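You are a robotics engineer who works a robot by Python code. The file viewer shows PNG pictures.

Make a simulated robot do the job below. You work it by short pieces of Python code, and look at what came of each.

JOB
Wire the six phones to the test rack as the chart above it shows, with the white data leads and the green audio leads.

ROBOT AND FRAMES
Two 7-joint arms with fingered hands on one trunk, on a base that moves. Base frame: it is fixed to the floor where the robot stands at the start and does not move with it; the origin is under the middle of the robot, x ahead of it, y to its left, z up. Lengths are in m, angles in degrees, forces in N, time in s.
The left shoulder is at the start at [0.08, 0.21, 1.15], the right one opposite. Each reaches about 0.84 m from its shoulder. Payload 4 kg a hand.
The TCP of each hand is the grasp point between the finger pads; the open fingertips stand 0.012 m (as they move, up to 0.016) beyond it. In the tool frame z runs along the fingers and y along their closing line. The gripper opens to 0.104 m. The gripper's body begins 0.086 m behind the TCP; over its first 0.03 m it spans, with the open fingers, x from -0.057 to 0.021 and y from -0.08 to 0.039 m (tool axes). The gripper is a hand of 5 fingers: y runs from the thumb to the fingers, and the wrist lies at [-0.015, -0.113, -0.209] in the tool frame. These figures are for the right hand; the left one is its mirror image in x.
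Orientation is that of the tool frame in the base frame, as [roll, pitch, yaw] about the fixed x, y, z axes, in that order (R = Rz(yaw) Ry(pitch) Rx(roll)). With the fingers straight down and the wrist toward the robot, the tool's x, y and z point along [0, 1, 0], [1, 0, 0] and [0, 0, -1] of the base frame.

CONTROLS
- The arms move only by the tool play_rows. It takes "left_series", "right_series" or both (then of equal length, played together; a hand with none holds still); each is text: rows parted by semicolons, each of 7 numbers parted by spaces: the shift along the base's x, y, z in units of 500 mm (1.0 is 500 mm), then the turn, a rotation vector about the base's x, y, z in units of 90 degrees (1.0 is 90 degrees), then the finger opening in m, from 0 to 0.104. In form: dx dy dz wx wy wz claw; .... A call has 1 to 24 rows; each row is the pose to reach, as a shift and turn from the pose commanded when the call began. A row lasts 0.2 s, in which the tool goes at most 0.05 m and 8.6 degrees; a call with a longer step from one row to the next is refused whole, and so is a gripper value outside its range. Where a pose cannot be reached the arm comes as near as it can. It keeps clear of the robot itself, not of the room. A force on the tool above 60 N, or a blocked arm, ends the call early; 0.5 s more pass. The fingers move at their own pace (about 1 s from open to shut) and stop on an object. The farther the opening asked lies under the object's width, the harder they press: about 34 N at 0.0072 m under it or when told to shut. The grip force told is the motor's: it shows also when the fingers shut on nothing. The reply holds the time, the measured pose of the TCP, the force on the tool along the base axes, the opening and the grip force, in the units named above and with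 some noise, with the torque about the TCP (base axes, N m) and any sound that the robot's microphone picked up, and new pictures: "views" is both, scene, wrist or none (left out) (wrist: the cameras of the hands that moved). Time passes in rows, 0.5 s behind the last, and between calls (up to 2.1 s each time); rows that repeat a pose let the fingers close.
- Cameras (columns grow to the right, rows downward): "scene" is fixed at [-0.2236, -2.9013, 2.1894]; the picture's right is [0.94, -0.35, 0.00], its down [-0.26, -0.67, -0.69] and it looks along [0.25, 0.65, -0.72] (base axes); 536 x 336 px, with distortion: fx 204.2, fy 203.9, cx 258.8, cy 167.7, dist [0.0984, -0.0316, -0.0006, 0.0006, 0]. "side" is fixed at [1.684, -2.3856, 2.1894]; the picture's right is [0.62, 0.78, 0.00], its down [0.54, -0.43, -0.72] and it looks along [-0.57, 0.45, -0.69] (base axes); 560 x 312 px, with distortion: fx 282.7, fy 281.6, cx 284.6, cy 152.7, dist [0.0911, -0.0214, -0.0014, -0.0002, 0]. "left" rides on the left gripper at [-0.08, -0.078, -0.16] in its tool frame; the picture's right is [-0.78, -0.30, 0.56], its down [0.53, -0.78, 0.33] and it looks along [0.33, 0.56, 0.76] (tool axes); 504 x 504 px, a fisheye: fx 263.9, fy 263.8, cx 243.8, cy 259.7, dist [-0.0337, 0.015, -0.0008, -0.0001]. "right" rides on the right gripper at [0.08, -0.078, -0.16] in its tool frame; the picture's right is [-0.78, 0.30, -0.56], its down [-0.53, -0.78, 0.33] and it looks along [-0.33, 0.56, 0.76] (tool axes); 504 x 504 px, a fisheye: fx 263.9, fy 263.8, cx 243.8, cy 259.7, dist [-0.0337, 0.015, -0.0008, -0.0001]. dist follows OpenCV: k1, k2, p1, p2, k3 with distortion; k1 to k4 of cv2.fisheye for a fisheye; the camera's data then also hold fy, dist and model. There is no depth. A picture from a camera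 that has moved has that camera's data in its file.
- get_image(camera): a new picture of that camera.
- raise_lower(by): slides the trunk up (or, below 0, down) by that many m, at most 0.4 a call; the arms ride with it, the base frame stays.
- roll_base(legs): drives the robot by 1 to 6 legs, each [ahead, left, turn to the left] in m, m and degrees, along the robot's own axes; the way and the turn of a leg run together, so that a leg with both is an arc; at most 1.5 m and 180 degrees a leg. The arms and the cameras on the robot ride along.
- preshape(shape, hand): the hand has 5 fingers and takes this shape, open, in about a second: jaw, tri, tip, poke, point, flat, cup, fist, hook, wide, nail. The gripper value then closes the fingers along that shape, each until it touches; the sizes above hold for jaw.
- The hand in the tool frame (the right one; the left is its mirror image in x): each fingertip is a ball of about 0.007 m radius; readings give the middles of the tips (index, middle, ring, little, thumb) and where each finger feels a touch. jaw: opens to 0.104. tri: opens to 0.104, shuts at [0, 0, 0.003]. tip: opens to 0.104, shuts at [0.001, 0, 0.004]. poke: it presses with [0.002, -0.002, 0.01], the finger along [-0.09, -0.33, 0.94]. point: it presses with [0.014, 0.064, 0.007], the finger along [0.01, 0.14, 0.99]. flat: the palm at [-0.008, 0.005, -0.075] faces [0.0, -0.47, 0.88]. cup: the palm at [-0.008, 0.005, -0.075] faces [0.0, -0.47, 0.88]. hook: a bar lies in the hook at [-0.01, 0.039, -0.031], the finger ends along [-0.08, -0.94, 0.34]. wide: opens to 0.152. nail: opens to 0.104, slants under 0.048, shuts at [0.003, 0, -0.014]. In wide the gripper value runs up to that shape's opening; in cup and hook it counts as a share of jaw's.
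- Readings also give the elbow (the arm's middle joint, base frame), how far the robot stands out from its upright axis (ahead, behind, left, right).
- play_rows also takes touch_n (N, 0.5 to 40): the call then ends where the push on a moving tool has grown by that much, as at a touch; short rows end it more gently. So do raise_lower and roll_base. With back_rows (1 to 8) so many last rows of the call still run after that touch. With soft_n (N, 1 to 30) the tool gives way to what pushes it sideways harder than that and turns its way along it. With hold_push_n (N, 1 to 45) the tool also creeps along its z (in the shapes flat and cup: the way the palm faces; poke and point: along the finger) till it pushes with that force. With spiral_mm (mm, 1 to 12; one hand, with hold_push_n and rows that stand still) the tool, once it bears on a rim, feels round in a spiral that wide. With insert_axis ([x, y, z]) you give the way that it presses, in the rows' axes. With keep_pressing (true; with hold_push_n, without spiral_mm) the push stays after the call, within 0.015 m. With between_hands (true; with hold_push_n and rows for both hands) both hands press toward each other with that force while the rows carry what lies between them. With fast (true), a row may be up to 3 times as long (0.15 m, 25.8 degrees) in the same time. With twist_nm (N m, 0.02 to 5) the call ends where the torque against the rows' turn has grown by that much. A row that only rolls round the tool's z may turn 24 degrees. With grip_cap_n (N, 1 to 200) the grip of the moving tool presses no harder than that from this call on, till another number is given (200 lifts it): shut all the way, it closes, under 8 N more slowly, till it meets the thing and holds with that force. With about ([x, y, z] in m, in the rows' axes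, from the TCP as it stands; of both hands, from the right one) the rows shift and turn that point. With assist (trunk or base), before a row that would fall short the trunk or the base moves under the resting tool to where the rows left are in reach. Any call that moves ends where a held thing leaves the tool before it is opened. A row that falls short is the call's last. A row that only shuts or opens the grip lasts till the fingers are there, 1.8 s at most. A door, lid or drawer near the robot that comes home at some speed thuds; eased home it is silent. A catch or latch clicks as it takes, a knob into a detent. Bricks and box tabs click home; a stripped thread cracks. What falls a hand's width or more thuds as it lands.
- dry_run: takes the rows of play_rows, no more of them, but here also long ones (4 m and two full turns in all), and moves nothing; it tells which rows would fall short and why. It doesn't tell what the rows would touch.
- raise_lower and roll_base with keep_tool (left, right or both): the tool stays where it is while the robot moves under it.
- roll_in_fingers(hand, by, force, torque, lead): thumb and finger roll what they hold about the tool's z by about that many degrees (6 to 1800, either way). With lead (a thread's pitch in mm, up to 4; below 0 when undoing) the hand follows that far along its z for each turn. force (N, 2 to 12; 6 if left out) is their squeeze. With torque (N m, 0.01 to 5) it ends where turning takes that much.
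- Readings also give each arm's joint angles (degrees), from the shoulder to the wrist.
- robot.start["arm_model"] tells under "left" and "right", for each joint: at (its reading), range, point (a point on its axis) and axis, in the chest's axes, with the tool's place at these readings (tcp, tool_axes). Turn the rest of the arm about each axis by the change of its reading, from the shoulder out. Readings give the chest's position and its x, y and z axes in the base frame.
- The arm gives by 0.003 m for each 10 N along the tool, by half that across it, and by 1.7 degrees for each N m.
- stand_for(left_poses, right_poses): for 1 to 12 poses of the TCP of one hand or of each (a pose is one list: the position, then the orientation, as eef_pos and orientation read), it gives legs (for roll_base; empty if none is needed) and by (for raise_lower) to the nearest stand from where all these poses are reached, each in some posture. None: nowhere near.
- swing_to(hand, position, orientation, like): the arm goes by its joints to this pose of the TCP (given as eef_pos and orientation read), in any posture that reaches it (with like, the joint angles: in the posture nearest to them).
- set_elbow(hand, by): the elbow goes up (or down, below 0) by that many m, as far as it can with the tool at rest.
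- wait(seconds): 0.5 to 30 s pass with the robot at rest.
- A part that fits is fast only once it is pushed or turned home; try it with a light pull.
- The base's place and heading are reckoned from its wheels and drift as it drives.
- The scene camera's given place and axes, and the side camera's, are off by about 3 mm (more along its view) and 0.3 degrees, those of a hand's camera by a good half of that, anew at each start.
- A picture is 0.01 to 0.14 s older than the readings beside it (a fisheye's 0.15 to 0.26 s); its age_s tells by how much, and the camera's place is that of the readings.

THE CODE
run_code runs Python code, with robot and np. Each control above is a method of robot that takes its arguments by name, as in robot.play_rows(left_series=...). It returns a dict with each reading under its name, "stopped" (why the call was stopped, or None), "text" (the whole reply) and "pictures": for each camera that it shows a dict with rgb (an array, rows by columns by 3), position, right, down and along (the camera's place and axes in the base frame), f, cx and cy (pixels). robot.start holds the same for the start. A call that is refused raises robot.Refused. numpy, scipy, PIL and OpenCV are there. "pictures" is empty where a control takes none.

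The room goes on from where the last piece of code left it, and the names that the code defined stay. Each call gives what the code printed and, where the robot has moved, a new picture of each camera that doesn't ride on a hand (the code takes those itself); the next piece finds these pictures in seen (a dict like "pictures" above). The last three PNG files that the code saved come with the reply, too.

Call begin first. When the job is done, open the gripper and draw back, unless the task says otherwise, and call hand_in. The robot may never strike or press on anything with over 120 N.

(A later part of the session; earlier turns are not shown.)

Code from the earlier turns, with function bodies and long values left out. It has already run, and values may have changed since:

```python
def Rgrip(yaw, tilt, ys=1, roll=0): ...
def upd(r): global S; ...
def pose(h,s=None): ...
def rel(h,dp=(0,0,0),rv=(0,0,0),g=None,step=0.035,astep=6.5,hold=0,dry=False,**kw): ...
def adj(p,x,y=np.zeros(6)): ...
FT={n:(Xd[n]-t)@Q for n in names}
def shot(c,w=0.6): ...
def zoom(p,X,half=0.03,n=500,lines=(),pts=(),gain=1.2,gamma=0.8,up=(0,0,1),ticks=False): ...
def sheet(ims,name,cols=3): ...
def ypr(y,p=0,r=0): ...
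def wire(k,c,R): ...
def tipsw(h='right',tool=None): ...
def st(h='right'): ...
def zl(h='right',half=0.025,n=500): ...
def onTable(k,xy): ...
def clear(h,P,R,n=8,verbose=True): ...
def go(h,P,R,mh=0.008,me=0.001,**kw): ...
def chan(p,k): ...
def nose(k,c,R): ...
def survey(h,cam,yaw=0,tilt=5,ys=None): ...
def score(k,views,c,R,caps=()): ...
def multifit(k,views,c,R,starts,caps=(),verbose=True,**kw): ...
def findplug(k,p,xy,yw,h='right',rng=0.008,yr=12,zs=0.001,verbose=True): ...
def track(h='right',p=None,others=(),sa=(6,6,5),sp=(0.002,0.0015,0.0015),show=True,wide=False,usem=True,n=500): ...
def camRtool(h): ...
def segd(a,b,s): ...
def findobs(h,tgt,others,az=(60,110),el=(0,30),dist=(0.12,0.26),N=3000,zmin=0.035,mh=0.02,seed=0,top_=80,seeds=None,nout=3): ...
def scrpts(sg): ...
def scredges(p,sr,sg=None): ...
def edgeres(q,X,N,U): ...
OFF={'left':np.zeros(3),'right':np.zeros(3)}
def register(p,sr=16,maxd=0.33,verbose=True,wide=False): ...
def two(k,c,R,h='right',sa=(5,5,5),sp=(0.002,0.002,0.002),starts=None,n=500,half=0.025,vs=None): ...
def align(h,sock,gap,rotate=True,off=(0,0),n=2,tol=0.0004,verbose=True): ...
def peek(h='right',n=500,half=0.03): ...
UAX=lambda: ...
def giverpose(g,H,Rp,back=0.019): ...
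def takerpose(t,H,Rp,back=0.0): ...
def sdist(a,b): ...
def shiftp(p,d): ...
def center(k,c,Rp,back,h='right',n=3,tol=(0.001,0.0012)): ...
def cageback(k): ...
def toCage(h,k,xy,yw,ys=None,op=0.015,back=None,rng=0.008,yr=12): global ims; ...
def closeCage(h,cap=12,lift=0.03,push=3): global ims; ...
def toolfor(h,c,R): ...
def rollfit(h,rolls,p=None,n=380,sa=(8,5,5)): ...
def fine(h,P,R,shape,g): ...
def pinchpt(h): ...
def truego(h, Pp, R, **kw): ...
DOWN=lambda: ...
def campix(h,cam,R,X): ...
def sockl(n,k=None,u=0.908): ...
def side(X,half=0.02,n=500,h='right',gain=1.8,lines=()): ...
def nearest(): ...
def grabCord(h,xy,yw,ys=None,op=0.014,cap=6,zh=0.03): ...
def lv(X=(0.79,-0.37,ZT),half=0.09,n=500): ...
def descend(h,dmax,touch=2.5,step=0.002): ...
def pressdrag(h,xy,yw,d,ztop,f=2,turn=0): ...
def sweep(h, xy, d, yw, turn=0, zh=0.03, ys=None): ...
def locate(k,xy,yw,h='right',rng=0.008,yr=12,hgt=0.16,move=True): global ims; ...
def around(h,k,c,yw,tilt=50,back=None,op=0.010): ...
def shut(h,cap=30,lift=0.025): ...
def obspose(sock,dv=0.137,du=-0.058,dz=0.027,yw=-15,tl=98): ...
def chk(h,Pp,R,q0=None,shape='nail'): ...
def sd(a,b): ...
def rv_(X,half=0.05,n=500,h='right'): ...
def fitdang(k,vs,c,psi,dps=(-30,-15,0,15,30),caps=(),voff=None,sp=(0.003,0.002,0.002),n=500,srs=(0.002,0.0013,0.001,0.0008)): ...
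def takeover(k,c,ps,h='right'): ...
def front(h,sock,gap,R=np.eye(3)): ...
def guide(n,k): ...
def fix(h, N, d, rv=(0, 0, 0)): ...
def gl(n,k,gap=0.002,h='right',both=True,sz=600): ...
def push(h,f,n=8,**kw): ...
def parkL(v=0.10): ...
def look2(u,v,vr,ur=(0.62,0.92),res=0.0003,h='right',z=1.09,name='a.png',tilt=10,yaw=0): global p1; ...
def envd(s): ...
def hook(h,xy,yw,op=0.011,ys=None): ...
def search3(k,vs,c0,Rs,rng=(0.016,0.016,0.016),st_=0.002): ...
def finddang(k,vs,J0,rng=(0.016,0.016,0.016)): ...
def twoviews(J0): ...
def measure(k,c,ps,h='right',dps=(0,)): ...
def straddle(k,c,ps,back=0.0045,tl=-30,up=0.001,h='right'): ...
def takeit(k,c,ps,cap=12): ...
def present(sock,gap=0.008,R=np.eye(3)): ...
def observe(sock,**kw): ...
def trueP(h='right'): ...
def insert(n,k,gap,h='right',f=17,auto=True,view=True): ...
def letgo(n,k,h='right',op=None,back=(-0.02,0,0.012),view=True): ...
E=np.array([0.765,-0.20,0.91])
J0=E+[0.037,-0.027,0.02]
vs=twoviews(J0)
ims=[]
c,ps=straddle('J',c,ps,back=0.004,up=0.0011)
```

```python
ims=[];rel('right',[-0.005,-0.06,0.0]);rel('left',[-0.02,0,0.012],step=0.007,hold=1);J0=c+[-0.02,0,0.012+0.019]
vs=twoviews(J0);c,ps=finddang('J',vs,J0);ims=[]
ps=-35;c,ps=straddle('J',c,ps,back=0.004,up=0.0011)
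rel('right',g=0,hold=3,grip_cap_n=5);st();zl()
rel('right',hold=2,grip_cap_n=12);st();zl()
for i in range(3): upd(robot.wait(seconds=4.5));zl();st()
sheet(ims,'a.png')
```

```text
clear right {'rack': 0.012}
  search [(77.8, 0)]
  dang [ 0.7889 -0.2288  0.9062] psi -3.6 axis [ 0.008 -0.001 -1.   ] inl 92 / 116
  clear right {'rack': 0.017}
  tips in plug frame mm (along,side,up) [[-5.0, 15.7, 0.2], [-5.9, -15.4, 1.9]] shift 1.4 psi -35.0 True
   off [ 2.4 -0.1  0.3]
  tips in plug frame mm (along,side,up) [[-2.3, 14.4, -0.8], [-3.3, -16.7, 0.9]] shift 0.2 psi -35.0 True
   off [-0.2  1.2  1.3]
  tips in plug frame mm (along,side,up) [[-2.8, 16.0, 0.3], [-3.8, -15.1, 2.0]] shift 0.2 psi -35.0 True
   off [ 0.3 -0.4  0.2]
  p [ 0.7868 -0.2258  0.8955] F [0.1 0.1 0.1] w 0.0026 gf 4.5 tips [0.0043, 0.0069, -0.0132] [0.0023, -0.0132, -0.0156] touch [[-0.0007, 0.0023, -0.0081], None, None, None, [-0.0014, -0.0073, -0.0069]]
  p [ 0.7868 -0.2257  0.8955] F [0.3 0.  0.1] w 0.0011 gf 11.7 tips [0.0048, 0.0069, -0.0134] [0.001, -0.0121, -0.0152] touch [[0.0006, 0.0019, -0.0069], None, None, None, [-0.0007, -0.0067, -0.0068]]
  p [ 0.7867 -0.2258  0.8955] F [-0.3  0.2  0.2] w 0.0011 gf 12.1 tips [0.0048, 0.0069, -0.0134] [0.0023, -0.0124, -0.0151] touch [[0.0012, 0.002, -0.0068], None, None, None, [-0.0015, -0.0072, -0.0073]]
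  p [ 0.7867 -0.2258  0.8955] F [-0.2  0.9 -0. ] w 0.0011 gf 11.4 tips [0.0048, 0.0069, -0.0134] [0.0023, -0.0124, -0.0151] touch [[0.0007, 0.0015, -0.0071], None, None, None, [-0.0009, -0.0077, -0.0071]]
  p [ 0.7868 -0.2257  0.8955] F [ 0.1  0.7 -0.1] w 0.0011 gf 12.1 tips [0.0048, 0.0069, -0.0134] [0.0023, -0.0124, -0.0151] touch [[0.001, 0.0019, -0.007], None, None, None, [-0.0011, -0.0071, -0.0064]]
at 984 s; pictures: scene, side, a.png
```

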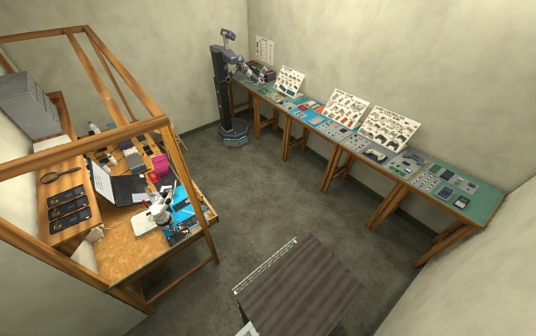

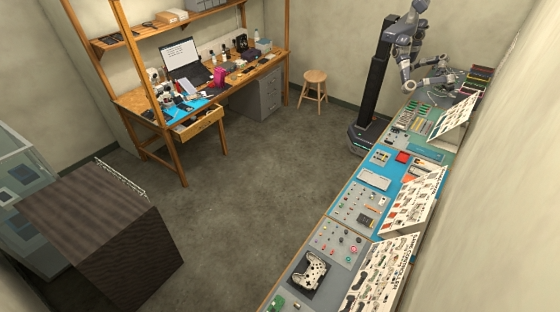

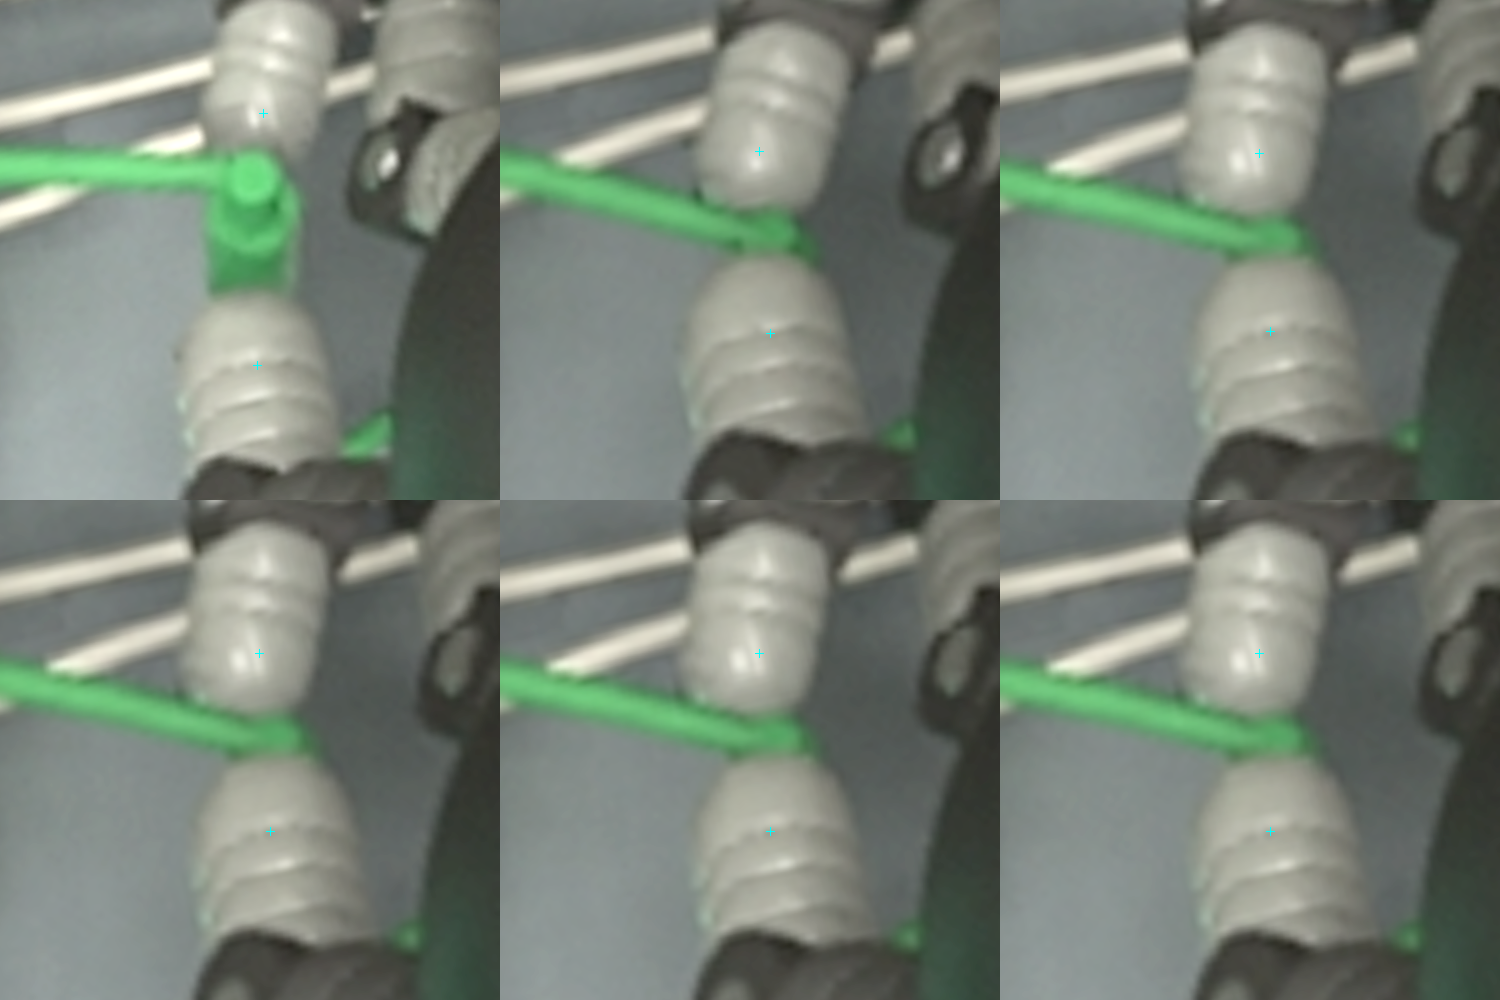

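```python
ims=[];q=register(shot('left'));ims.append(zoom(q,c,0.04,600,gain=1.6,lines=wire('J',c,ypr(ps,90,0))));p=register(shot('right'));ims.append(zoom(p,c,0.04,600,gain=1.4));sheet(ims,'a.png');print(tipsw('right',p['tool']),c)
```

```text
reg left 5 0 dTCP mm [0.9 1.6 1. ] drot [-0.01 -0.02  0.04] med 0.24
reg right 9 23 dTCP mm [ 1.  -1.   0.9] drot [-0.16 -0.02  0.02] med 0.33
[[ 0.7937 -0.2225  0.9104]
 [ 0.7851 -0.24    0.9107]] [ 0.7903 -0.2298  0.9062]
at 986 s; pictures: scene, side, a.png
```

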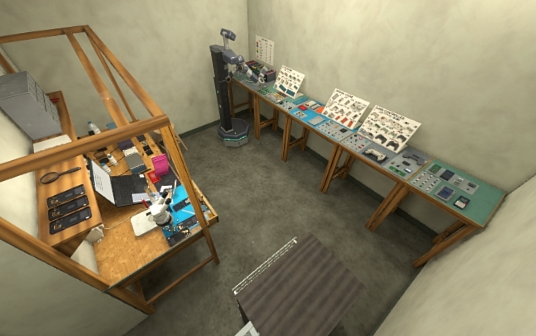

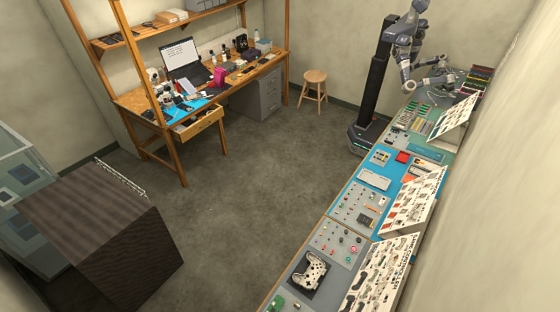

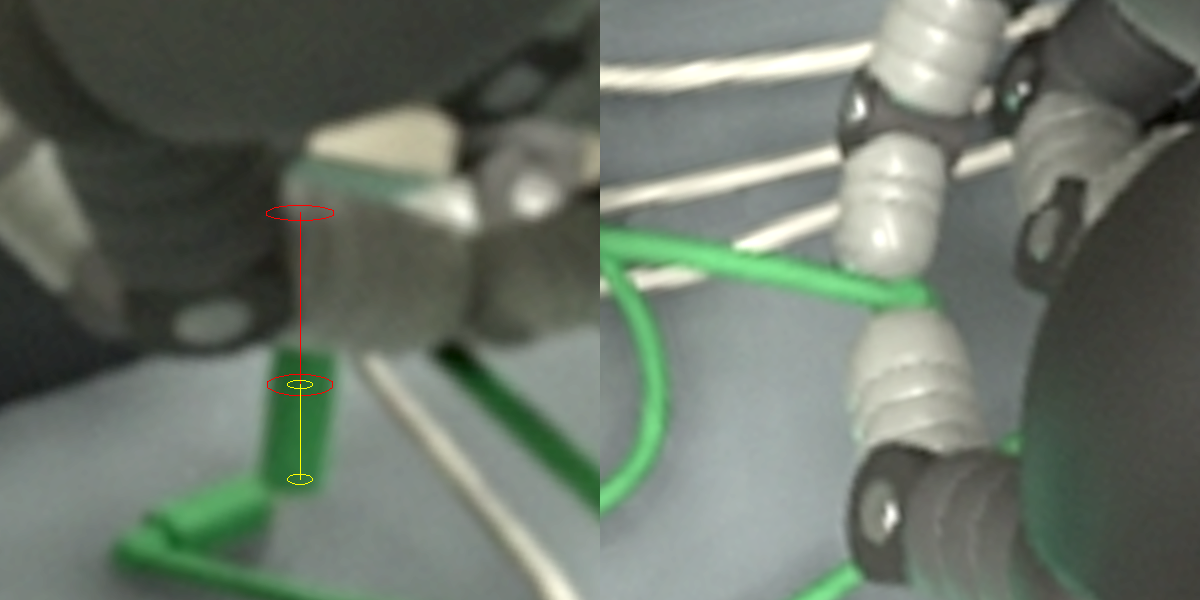

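```python
ims=[];rel('right',g=0.024,hold=3);upd(robot.wait(seconds=1.5))
q=register(shot('left'));p=register(shot('right'))
b=search3('J',[p,q],c+[0,0,-0.008],[ypr(ps,90,0)],(0.008,0.008,0.012),0.001);print(b[0][:2])
ims=[zoom(v,b[0][1],0.03,500,gain=1.6,lines=wire('J',b[0][1],ypr(ps,90,0))) for v in (p,q)];sheet(ims,'a.png')
```

```text
reg left 4 0 dTCP mm [0.7 1.7 1. ] drot [-0.01 -0.01  0.02] med 0.14
reg right 9 23 dTCP mm [ 1.  -1.1  1. ] drot [-0.16 -0.03  0.02] med 0.33
(np.float32(65.78147), array([ 0.7933, -0.2258,  0.8902]))
at 990 s; pictures: scene, side, a.png
```

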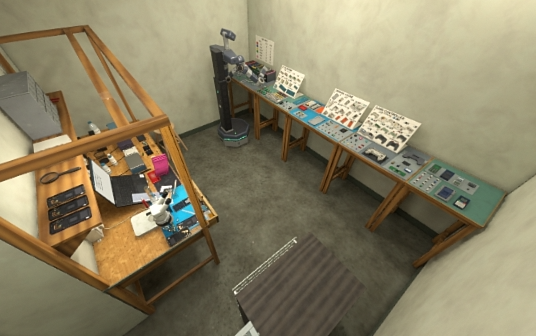

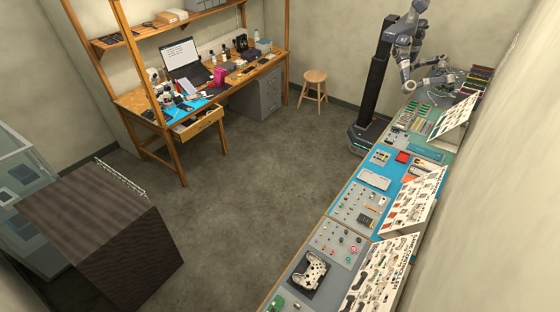

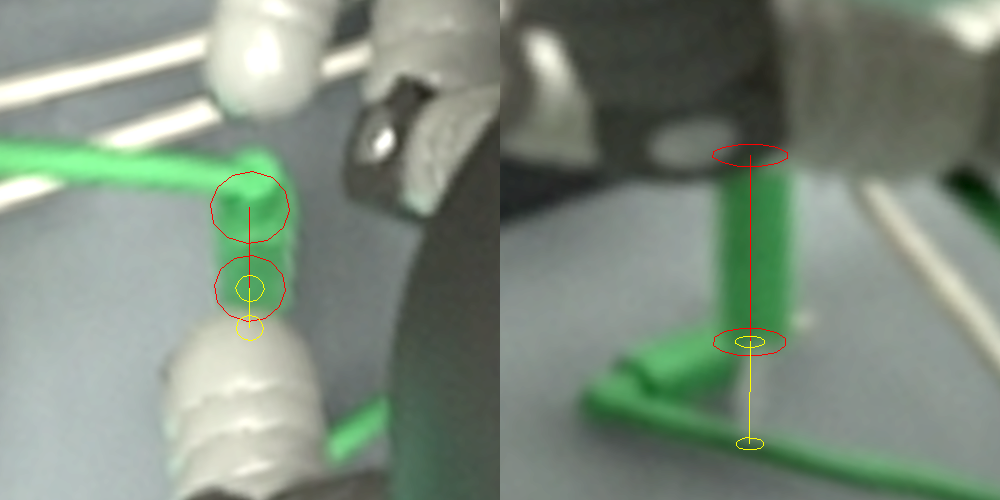

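```python
def servo(k,c,ps,back=0.0045,up=0.001,h='right',n=4):
    R=ypr(ps,90,0)
    for i in range(n):
        c,ps,e=measure(k,c,ps);d=np.array([-back,0,up])-e;print('   off',(d*1e3).round(1))
        if abs(d[0])<0.0015 and abs(d[1])<0.002 and abs(d[2])<0.0006 or i==n-1: break
        rel(h,R@d*0.8,step=0.006,hold=2)
    ims.append(measure.im);return c,ps
ims=[];c=np.array([0.7938,-0.2255,0.8926]);truego('right',c+[0,0,0.003],Rgrip(ps,-30,1),step=0.006,hold=1);rel('right',g=0.016,hold=1)
c,ps=servo('J',c,ps,back=0.003,up=0.0011)
def lz(c,half=0.025):
    q=shot('left',0.5);ims.append(zoom(adj(q,np.zeros(6),np.r_[OFF['left'],0,0,0]),c,half,500,gain=1.6,lines=wire('J',c,ypr(ps,90,0))))
rel('right',g=0,hold=3,grip_cap_n=5);st();zl();lz(c)
rel('right',hold=2,grip_cap_n=10);st();zl()
upd(robot.wait(seconds=10));zl();st();lz(c)
sheet(ims,'a.png')
```

```text
clear right {'rack': 0.019}
  tips in plug frame mm (along,side,up) [[-1.3, 12.7, -0.2], [-1.8, -18.2, 1.5]] shift -0.1 psi -35.0 True
   off [-1.1  2.8  1.2]
  tips in plug frame mm (along,side,up) [[-1.6, 16.6, -0.0], [-2.1, -14.2, 1.7]] shift 0.1 psi -35.0 True
   off [-0.8 -1.1  1. ]
  tips in plug frame mm (along,side,up) [[-3.1, 16.7, 4.1], [-3.6, -14.1, 5.8]] shift -0.1 psi -35.0 True
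   off [ 0.7 -1.2 -3.1]
  tips in plug frame mm (along,side,up) [[-3.4, 15.1, -0.7], [-3.9, -15.7, 1.0]] shift 0.1 psi -35.0 True
   off [1.  0.4 1.6]
  p [ 0.7889 -0.2208  0.8812] F [-0.   0.   0.1] w 0.0053 gf 5.3 tips [0.0044, 0.0083, -0.0138] [0.0028, -0.0117, -0.0163] touch [[0.0022, 0.0034, -0.013], None, None, None, [0.003, -0.0054, -0.0134]]
  p [ 0.7889 -0.2208  0.8812] F [-0.1 -0.1 -0.1] w 0.0035 gf 9.8 tips [0.0047, 0.0079, -0.0127] [0.003, -0.0116, -0.0151] touch [[0.0034, 0.0025, -0.0111], None, None, None, [0.0032, -0.006, -0.0124]]
  p [ 0.7889 -0.2208  0.8812] F [-0.1 -0.1 -0.1] w 0.0035 gf 10.0 tips [0.0039, 0.0081, -0.0136] [0.003, -0.0116, -0.0151] touch [[0.0011, 0.0032, -0.0102], None, None, None, [0.0006, -0.006, -0.0107]]
at 1012 s; pictures: scene, side, a.png
```

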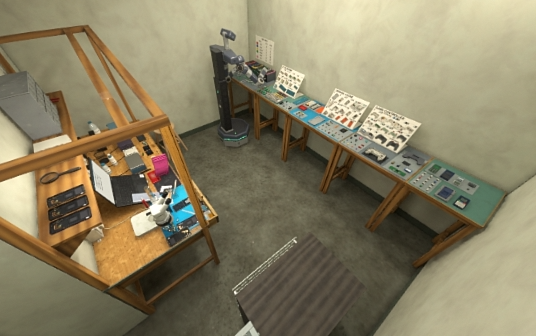

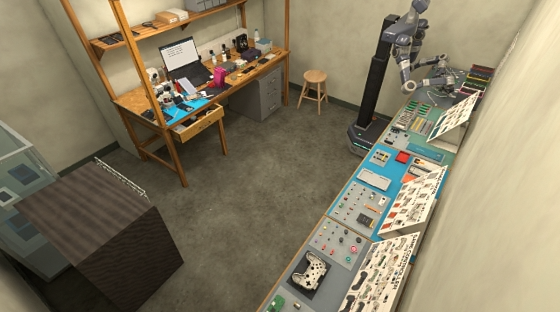

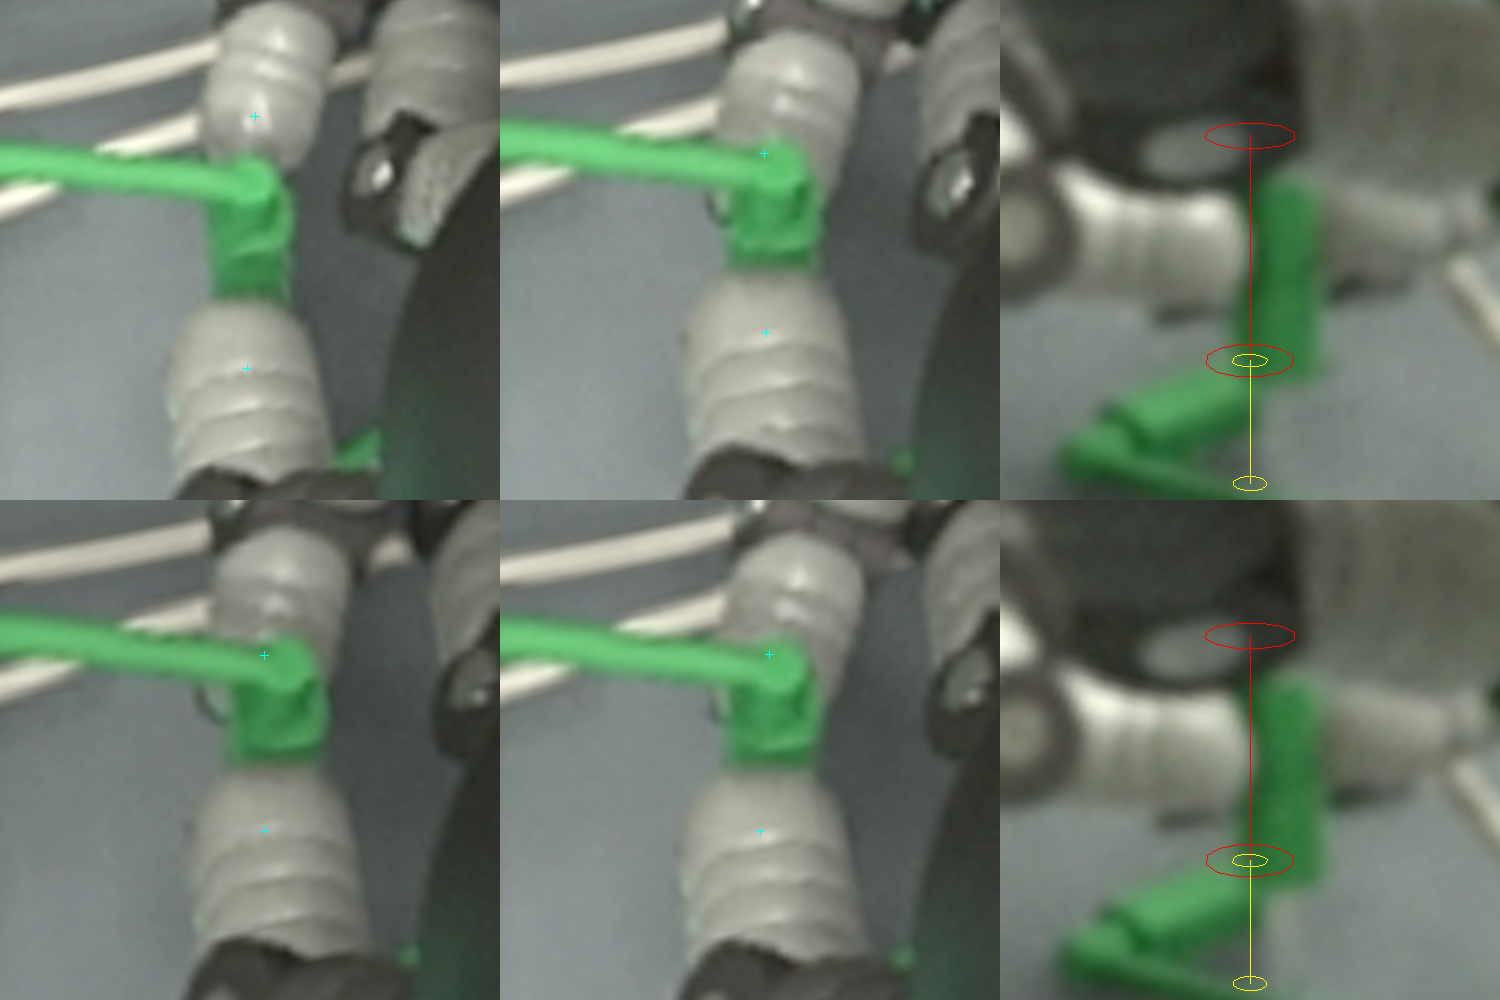

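```python
def handoff(k,c,ps):
    takeover(k,c,ps);rel('left',g=0.022,hold=1);P,R=pose('left');rel('left',-R[:,2]*0.03,step=0.01)
    go('left',pose('left')[0]+[0.0,0.12,0.06],R,mh=0.003);st()
ims=[];c=np.array([c[0],c[1],0.8935]);handoff('J',c,ps)
rel('right',[0,0,0.02]);go('left',pose('left')[0]+[0,0.08,0.0],pose('left')[1]);present('D');observe('D',dv=0.145,du=-0.06);gl('D','J',0.008);sheet(ims,'a.png')
```

```text
in tool [  2.5  -2.  -11.2]
  p [ 0.7888 -0.2204  0.8811] F [-0.3 -0.4 -0.4] w 0.0031 gf 10.0 tips [0.0039, 0.0081, -0.0136] [0.001, -0.0114, -0.015] touch [[0.0009, 0.0031, -0.0093], None, None, None, [0.0017, -0.0063, -0.0127]]
  clear right {'plugs': 0.011}
  p [ 0.8845 -0.1025  0.894 ] F [-0.5  0.6 -1.2] w 0.0034 gf 10.5 tips [0.0046, 0.0079, -0.0134] [0.0041, -0.0112, -0.0146] touch [[0.0026, 0.0032, -0.0112], None, None, None, [0.0033, -0.0062, -0.0136]]
  reg True True
  p [ 0.8853 -0.104   0.8932] F [-0.1 -0.  -0.1] w 0.0034 gf 9.6 tips [0.0046, 0.0079, -0.0134] [0.0041, -0.0112, -0.0146] touch [[0.0033, 0.0029, -0.0126], None, None, None, [0.0023, -0.0057, -0.0128]]
at 1031 s; pictures: scene, side, a.png
```

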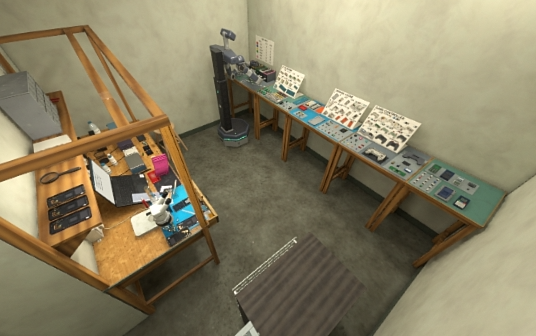

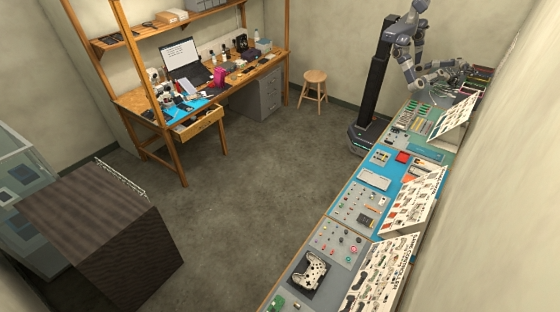

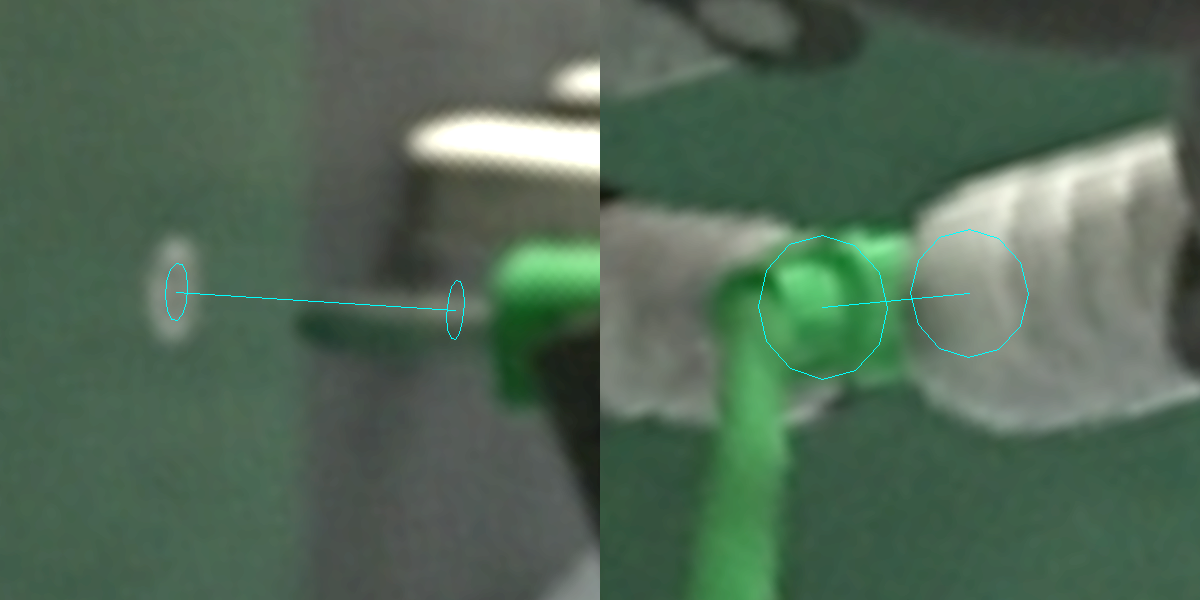

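```python
ims=[];fix('right',FT['D']+[-0.008,0,-0.001],(5,-1.1,1.1),(0,-2,0));gl('D','J',0.003);sheet(ims,'a.png')
```

```text
reg True True
  p [ 0.8888 -0.1051  0.8939] F [-0.1  0.3 -0.1] w 0.004 gf 9.9 tips [0.0046, 0.0079, -0.0134] [0.0041, -0.0116, -0.0151] touch [[0.004, 0.0028, -0.0117], None, None, None, [0.0028, -0.0064, -0.0128]]
at 1033 s; pictures: scene, side, a.png
```

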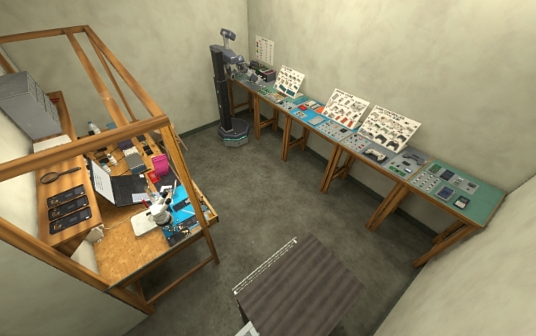

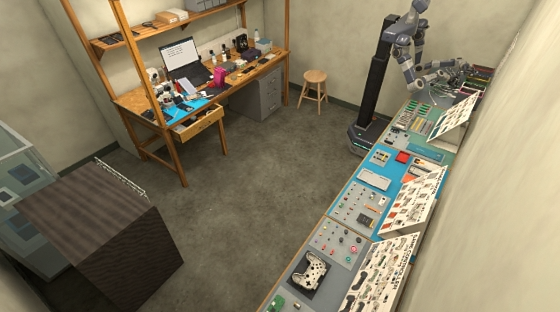

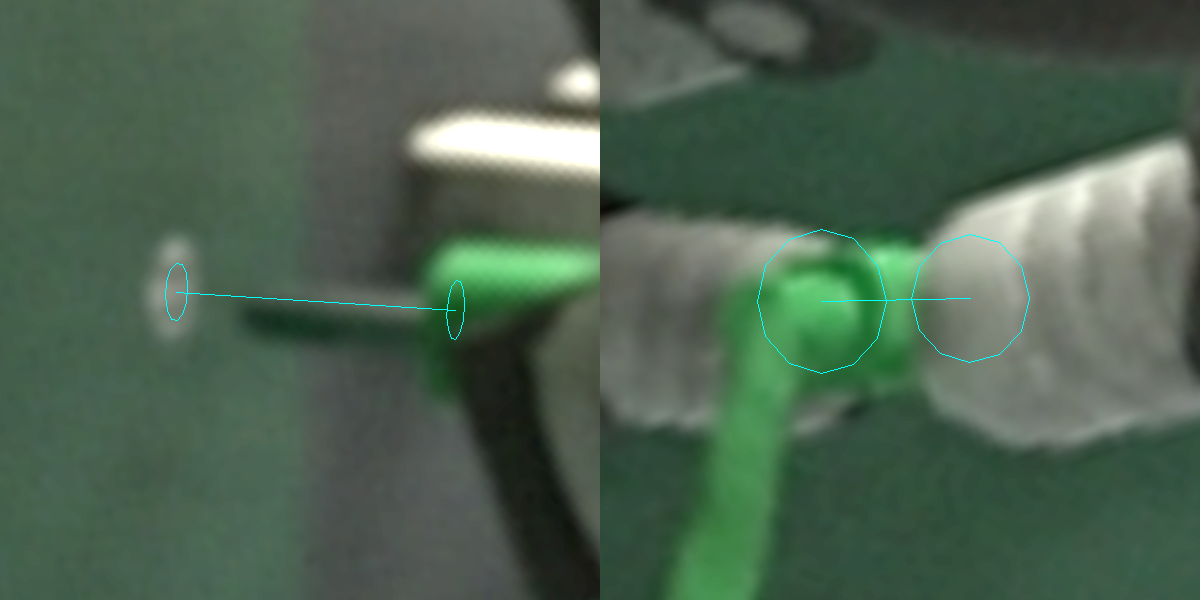

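```python
ims=[];fix('right',FT['D']+[-0.004,0,-0.001],(1.5,-0.3,0.9));P0=trueP();push('right',2.5,8);print((trueP()-P0)*1e3);gl('D','J',0.0);sheet(ims,'a.png')
```

```text
push 2.5 moved mm [ 5.5  1.4 -1.2] F [-2.1 -0.1 -0.1] w 0.0043 gf 10.2
[6.739  2.3636 0.0236]
  reg True True
  p [ 0.8944 -0.105   0.8933] F [-2.6 -0.7 -0.5] w 0.0044 gf 9.9 tips [0.0053, 0.0083, -0.0132] [0.004, -0.0105, -0.0146] touch [[0.003, 0.0029, -0.0119], None, None, None, [0.0019, -0.0067, -0.0124]]
at 1038 s; pictures: scene, side, a.png
```

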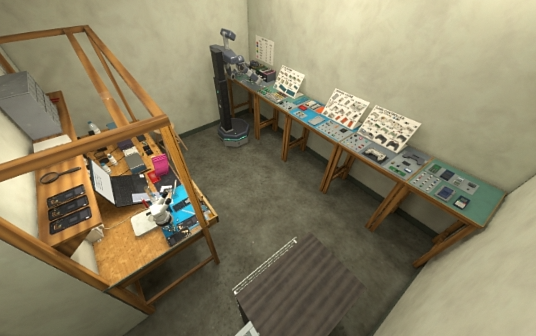

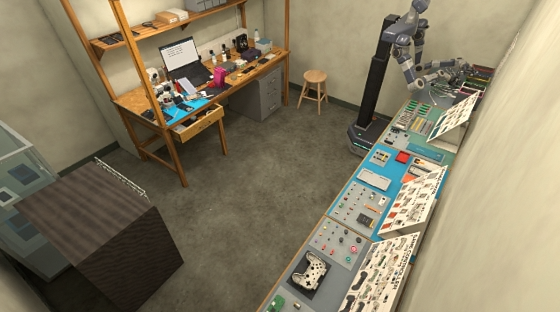

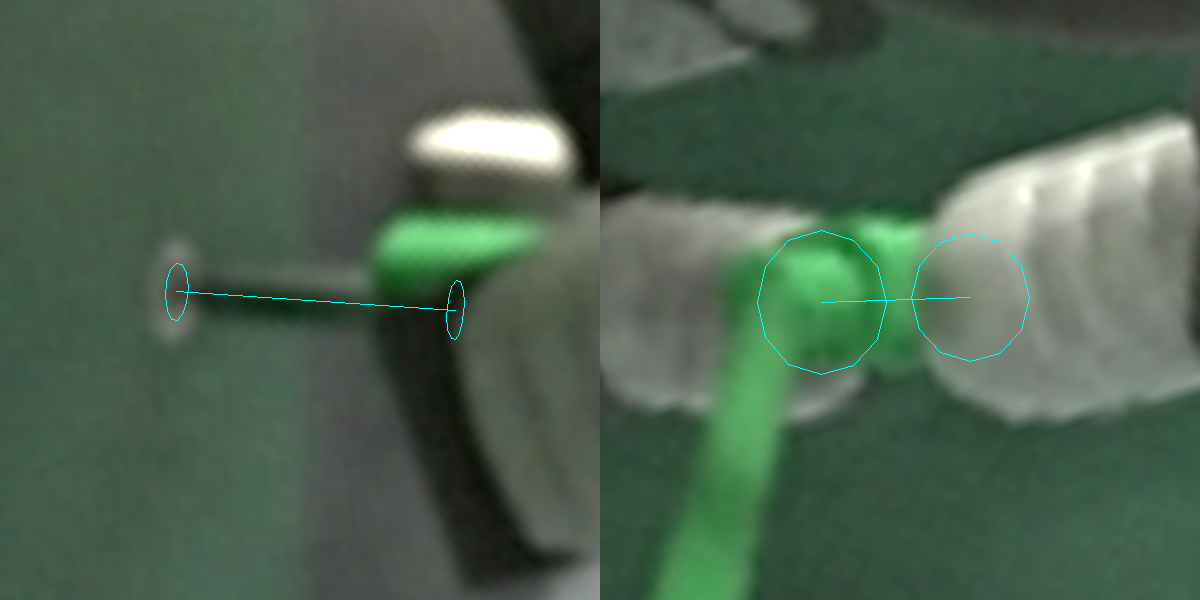

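```python
ims=[];rel('right',[-0.004,0,0],step=0.002);fix('right',FT['D']+[-0.002,-0.003,0],(0,1.8,0),(0,-1,5));gl('D','J',0.002);P0=trueP();push('right',2.5,8);print((trueP()-P0)*1e3);gl('D','J',0.0);sheet(ims,'a.png',2)
```

```text
reg True True
  p [ 0.8902 -0.1042  0.8944] F [ 0.2 -0.  -0.6] w 0.0042 gf 10.6 tips [0.0058, 0.0069, -0.0136] [0.0025, -0.0105, -0.015] touch [[0.0029, 0.0027, -0.0121], None, None, None, [0.0018, -0.0063, -0.0135]]
  push 2.5 moved mm [7.  0.2 1.1] F [-0.5  0.1 -0.1] w 0.0042 gf 9.9
[6.4124 0.2223 1.2352]
  reg True True
  p [ 0.8974 -0.1042  0.8954] F [-2.6 -0.1 -0.2] w 0.0042 gf 9.4 tips [0.0044, 0.0084, -0.0142] [0.0037, -0.0113, -0.0148] touch [[0.003, 0.0032, -0.0121], None, None, None, [0.0027, -0.0055, -0.0128]]
at 1045 s; pictures: scene, side, a.png
```

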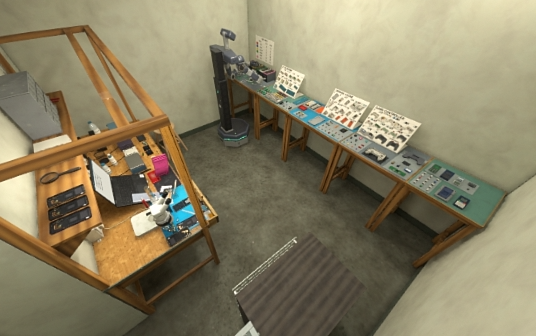

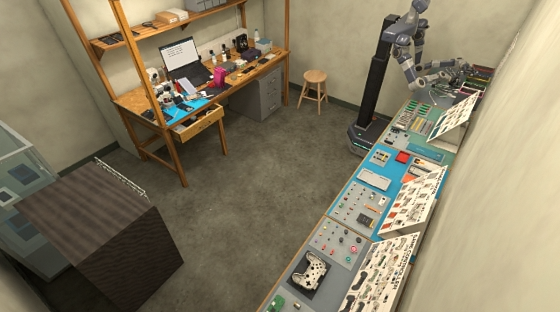

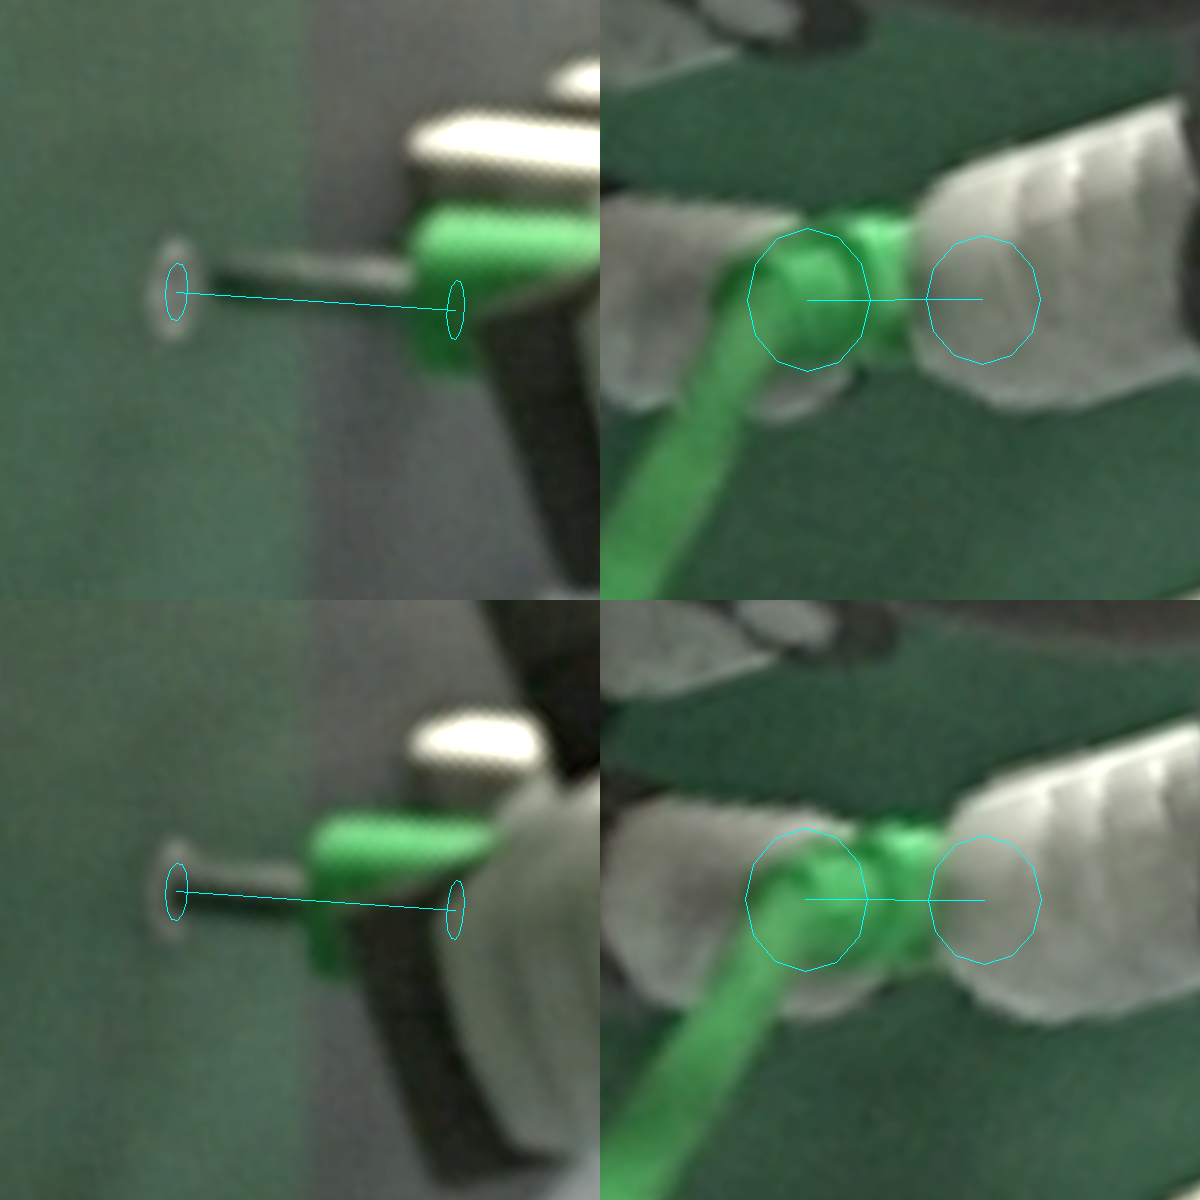

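```python
ims=[];r=push('right',6,10,grip_cap_n=16);gl('D','J',-0.009)
if 'snap' not in r['text']: r=push('right',12,12,grip_cap_n=25);gl('D','J',-0.0137)
sheet(ims,'a.png',2)
```

```text
push 6 moved mm [ 4.1  1.8 -0.7] F [-3.9  0.  -0.2] w 0.0038 gf 15.6
  reg True True
  p [ 0.9015 -0.1024  0.8946] F [-5.7 -0.2  0. ] w 0.0038 gf 15.7 tips [0.0043, 0.0082, -0.0139] [0.0038, -0.0108, -0.0148] touch [[0.0012, 0.0033, -0.0103], None, None, None, [0.0016, -0.0061, -0.0103]]
  > heard: snap
  push 12 moved mm [ 5.7 -0.6 -0.1] F [-9.8 -1.2 -1. ] w 0.0042 gf 25.9
  reg True True
  p [ 0.9071 -0.103   0.8945] F [-12.2  -1.7  -1.3] w 0.0042 gf 25.1 tips [0.0043, 0.0082, -0.0139] [0.0038, -0.0108, -0.0148] touch [[0.0015, 0.0027, -0.0093], None, None, None, [0.0019, -0.0057, -0.0096]]
at 1052 s; pictures: scene, side, a.png
```

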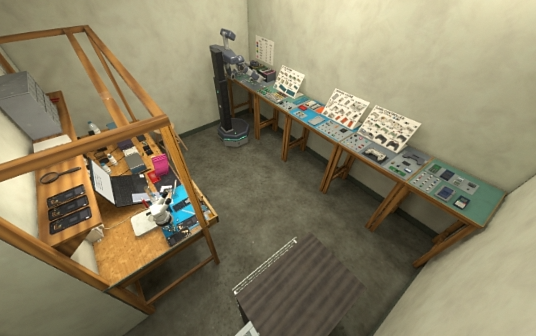

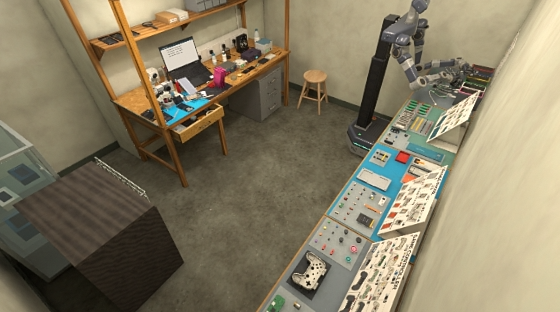

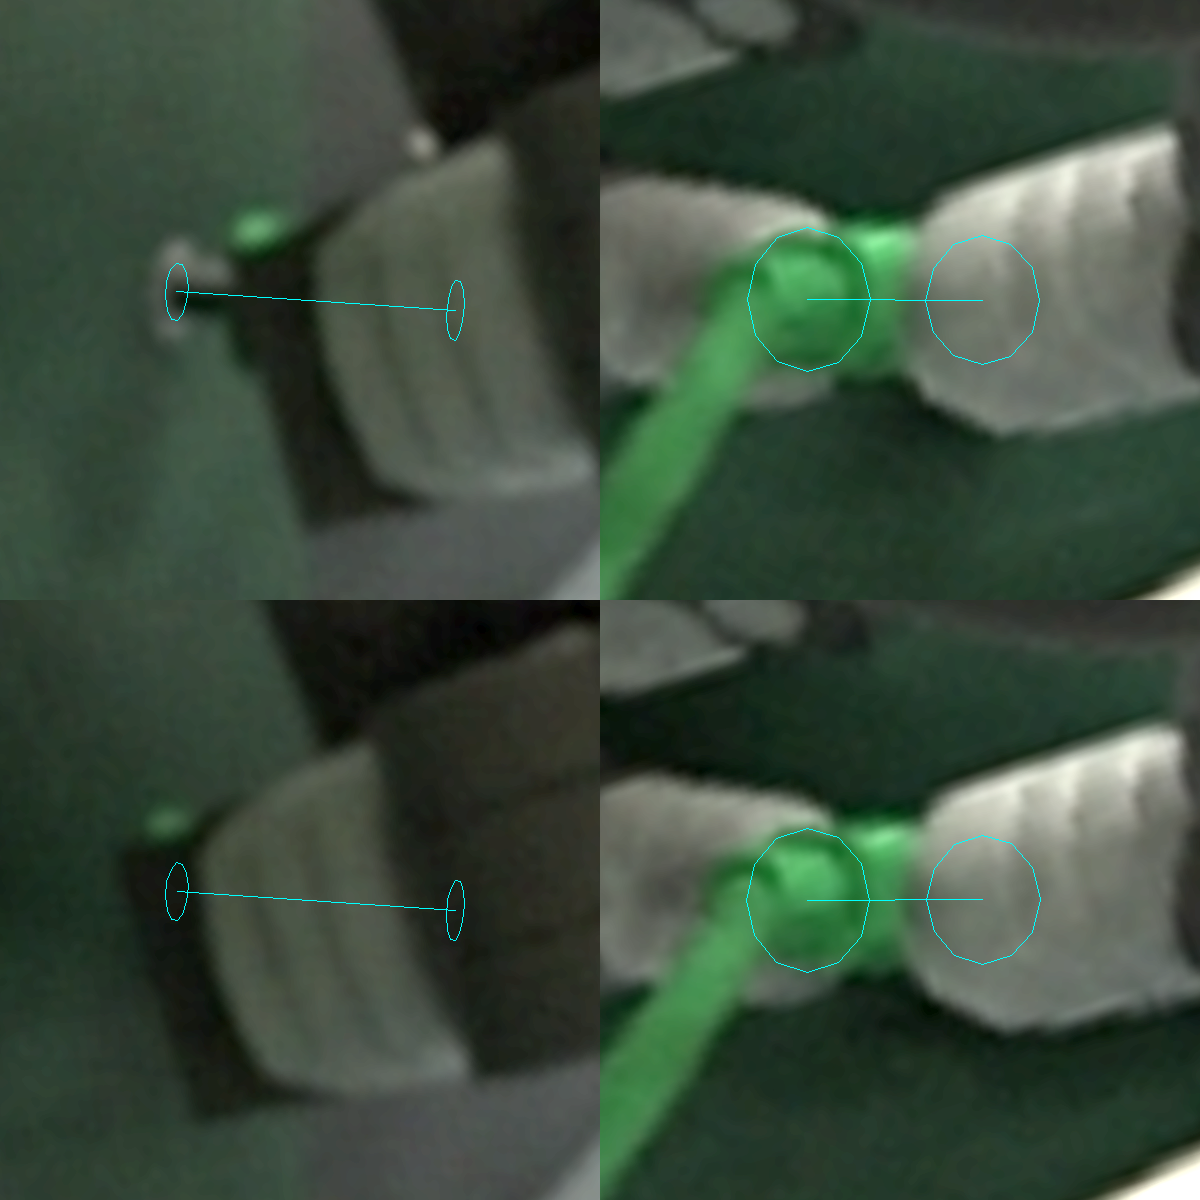

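```python
ims=[];letgo('D','J',op=0.016);sheet(ims,'b.png')
parkL(0.16);rel('right',[-0.03,0,0.08]);truego('right',[0.80,-0.33,1.0],Rgrip(-20,0,1))
look2(0.72,0.06,(-0.2,0.3),(0.58,0.92),0.0004,h='left',z=1.12)
```

```text
push 1 moved mm [-0.9 -1.1 -0.2] F [-3.4  0.1 -2.4] w 0.0028 gf 12.1
  p [ 0.9066 -0.1055  0.8939] F [ 0.1  0.6 -0.8] w 0.0168 gf 0.1 tips [0.0032, 0.0164, -0.0123] [0.0023, -0.016, -0.0143] touch None
  reg True True
  p [ 0.885  -0.1051  0.9077] F [0.1 0.1 0.1] w 0.0168 gf 0.1 tips [0.0032, 0.0164, -0.0123] [0.0023, -0.016, -0.0143] touch None
reg left 3 7 dTCP mm [1.7 1.  0.7] drot [ 0.05 -0.02  0.  ] med 0.48
at 1069 s; pictures: scene, side, b.png, a.png
```

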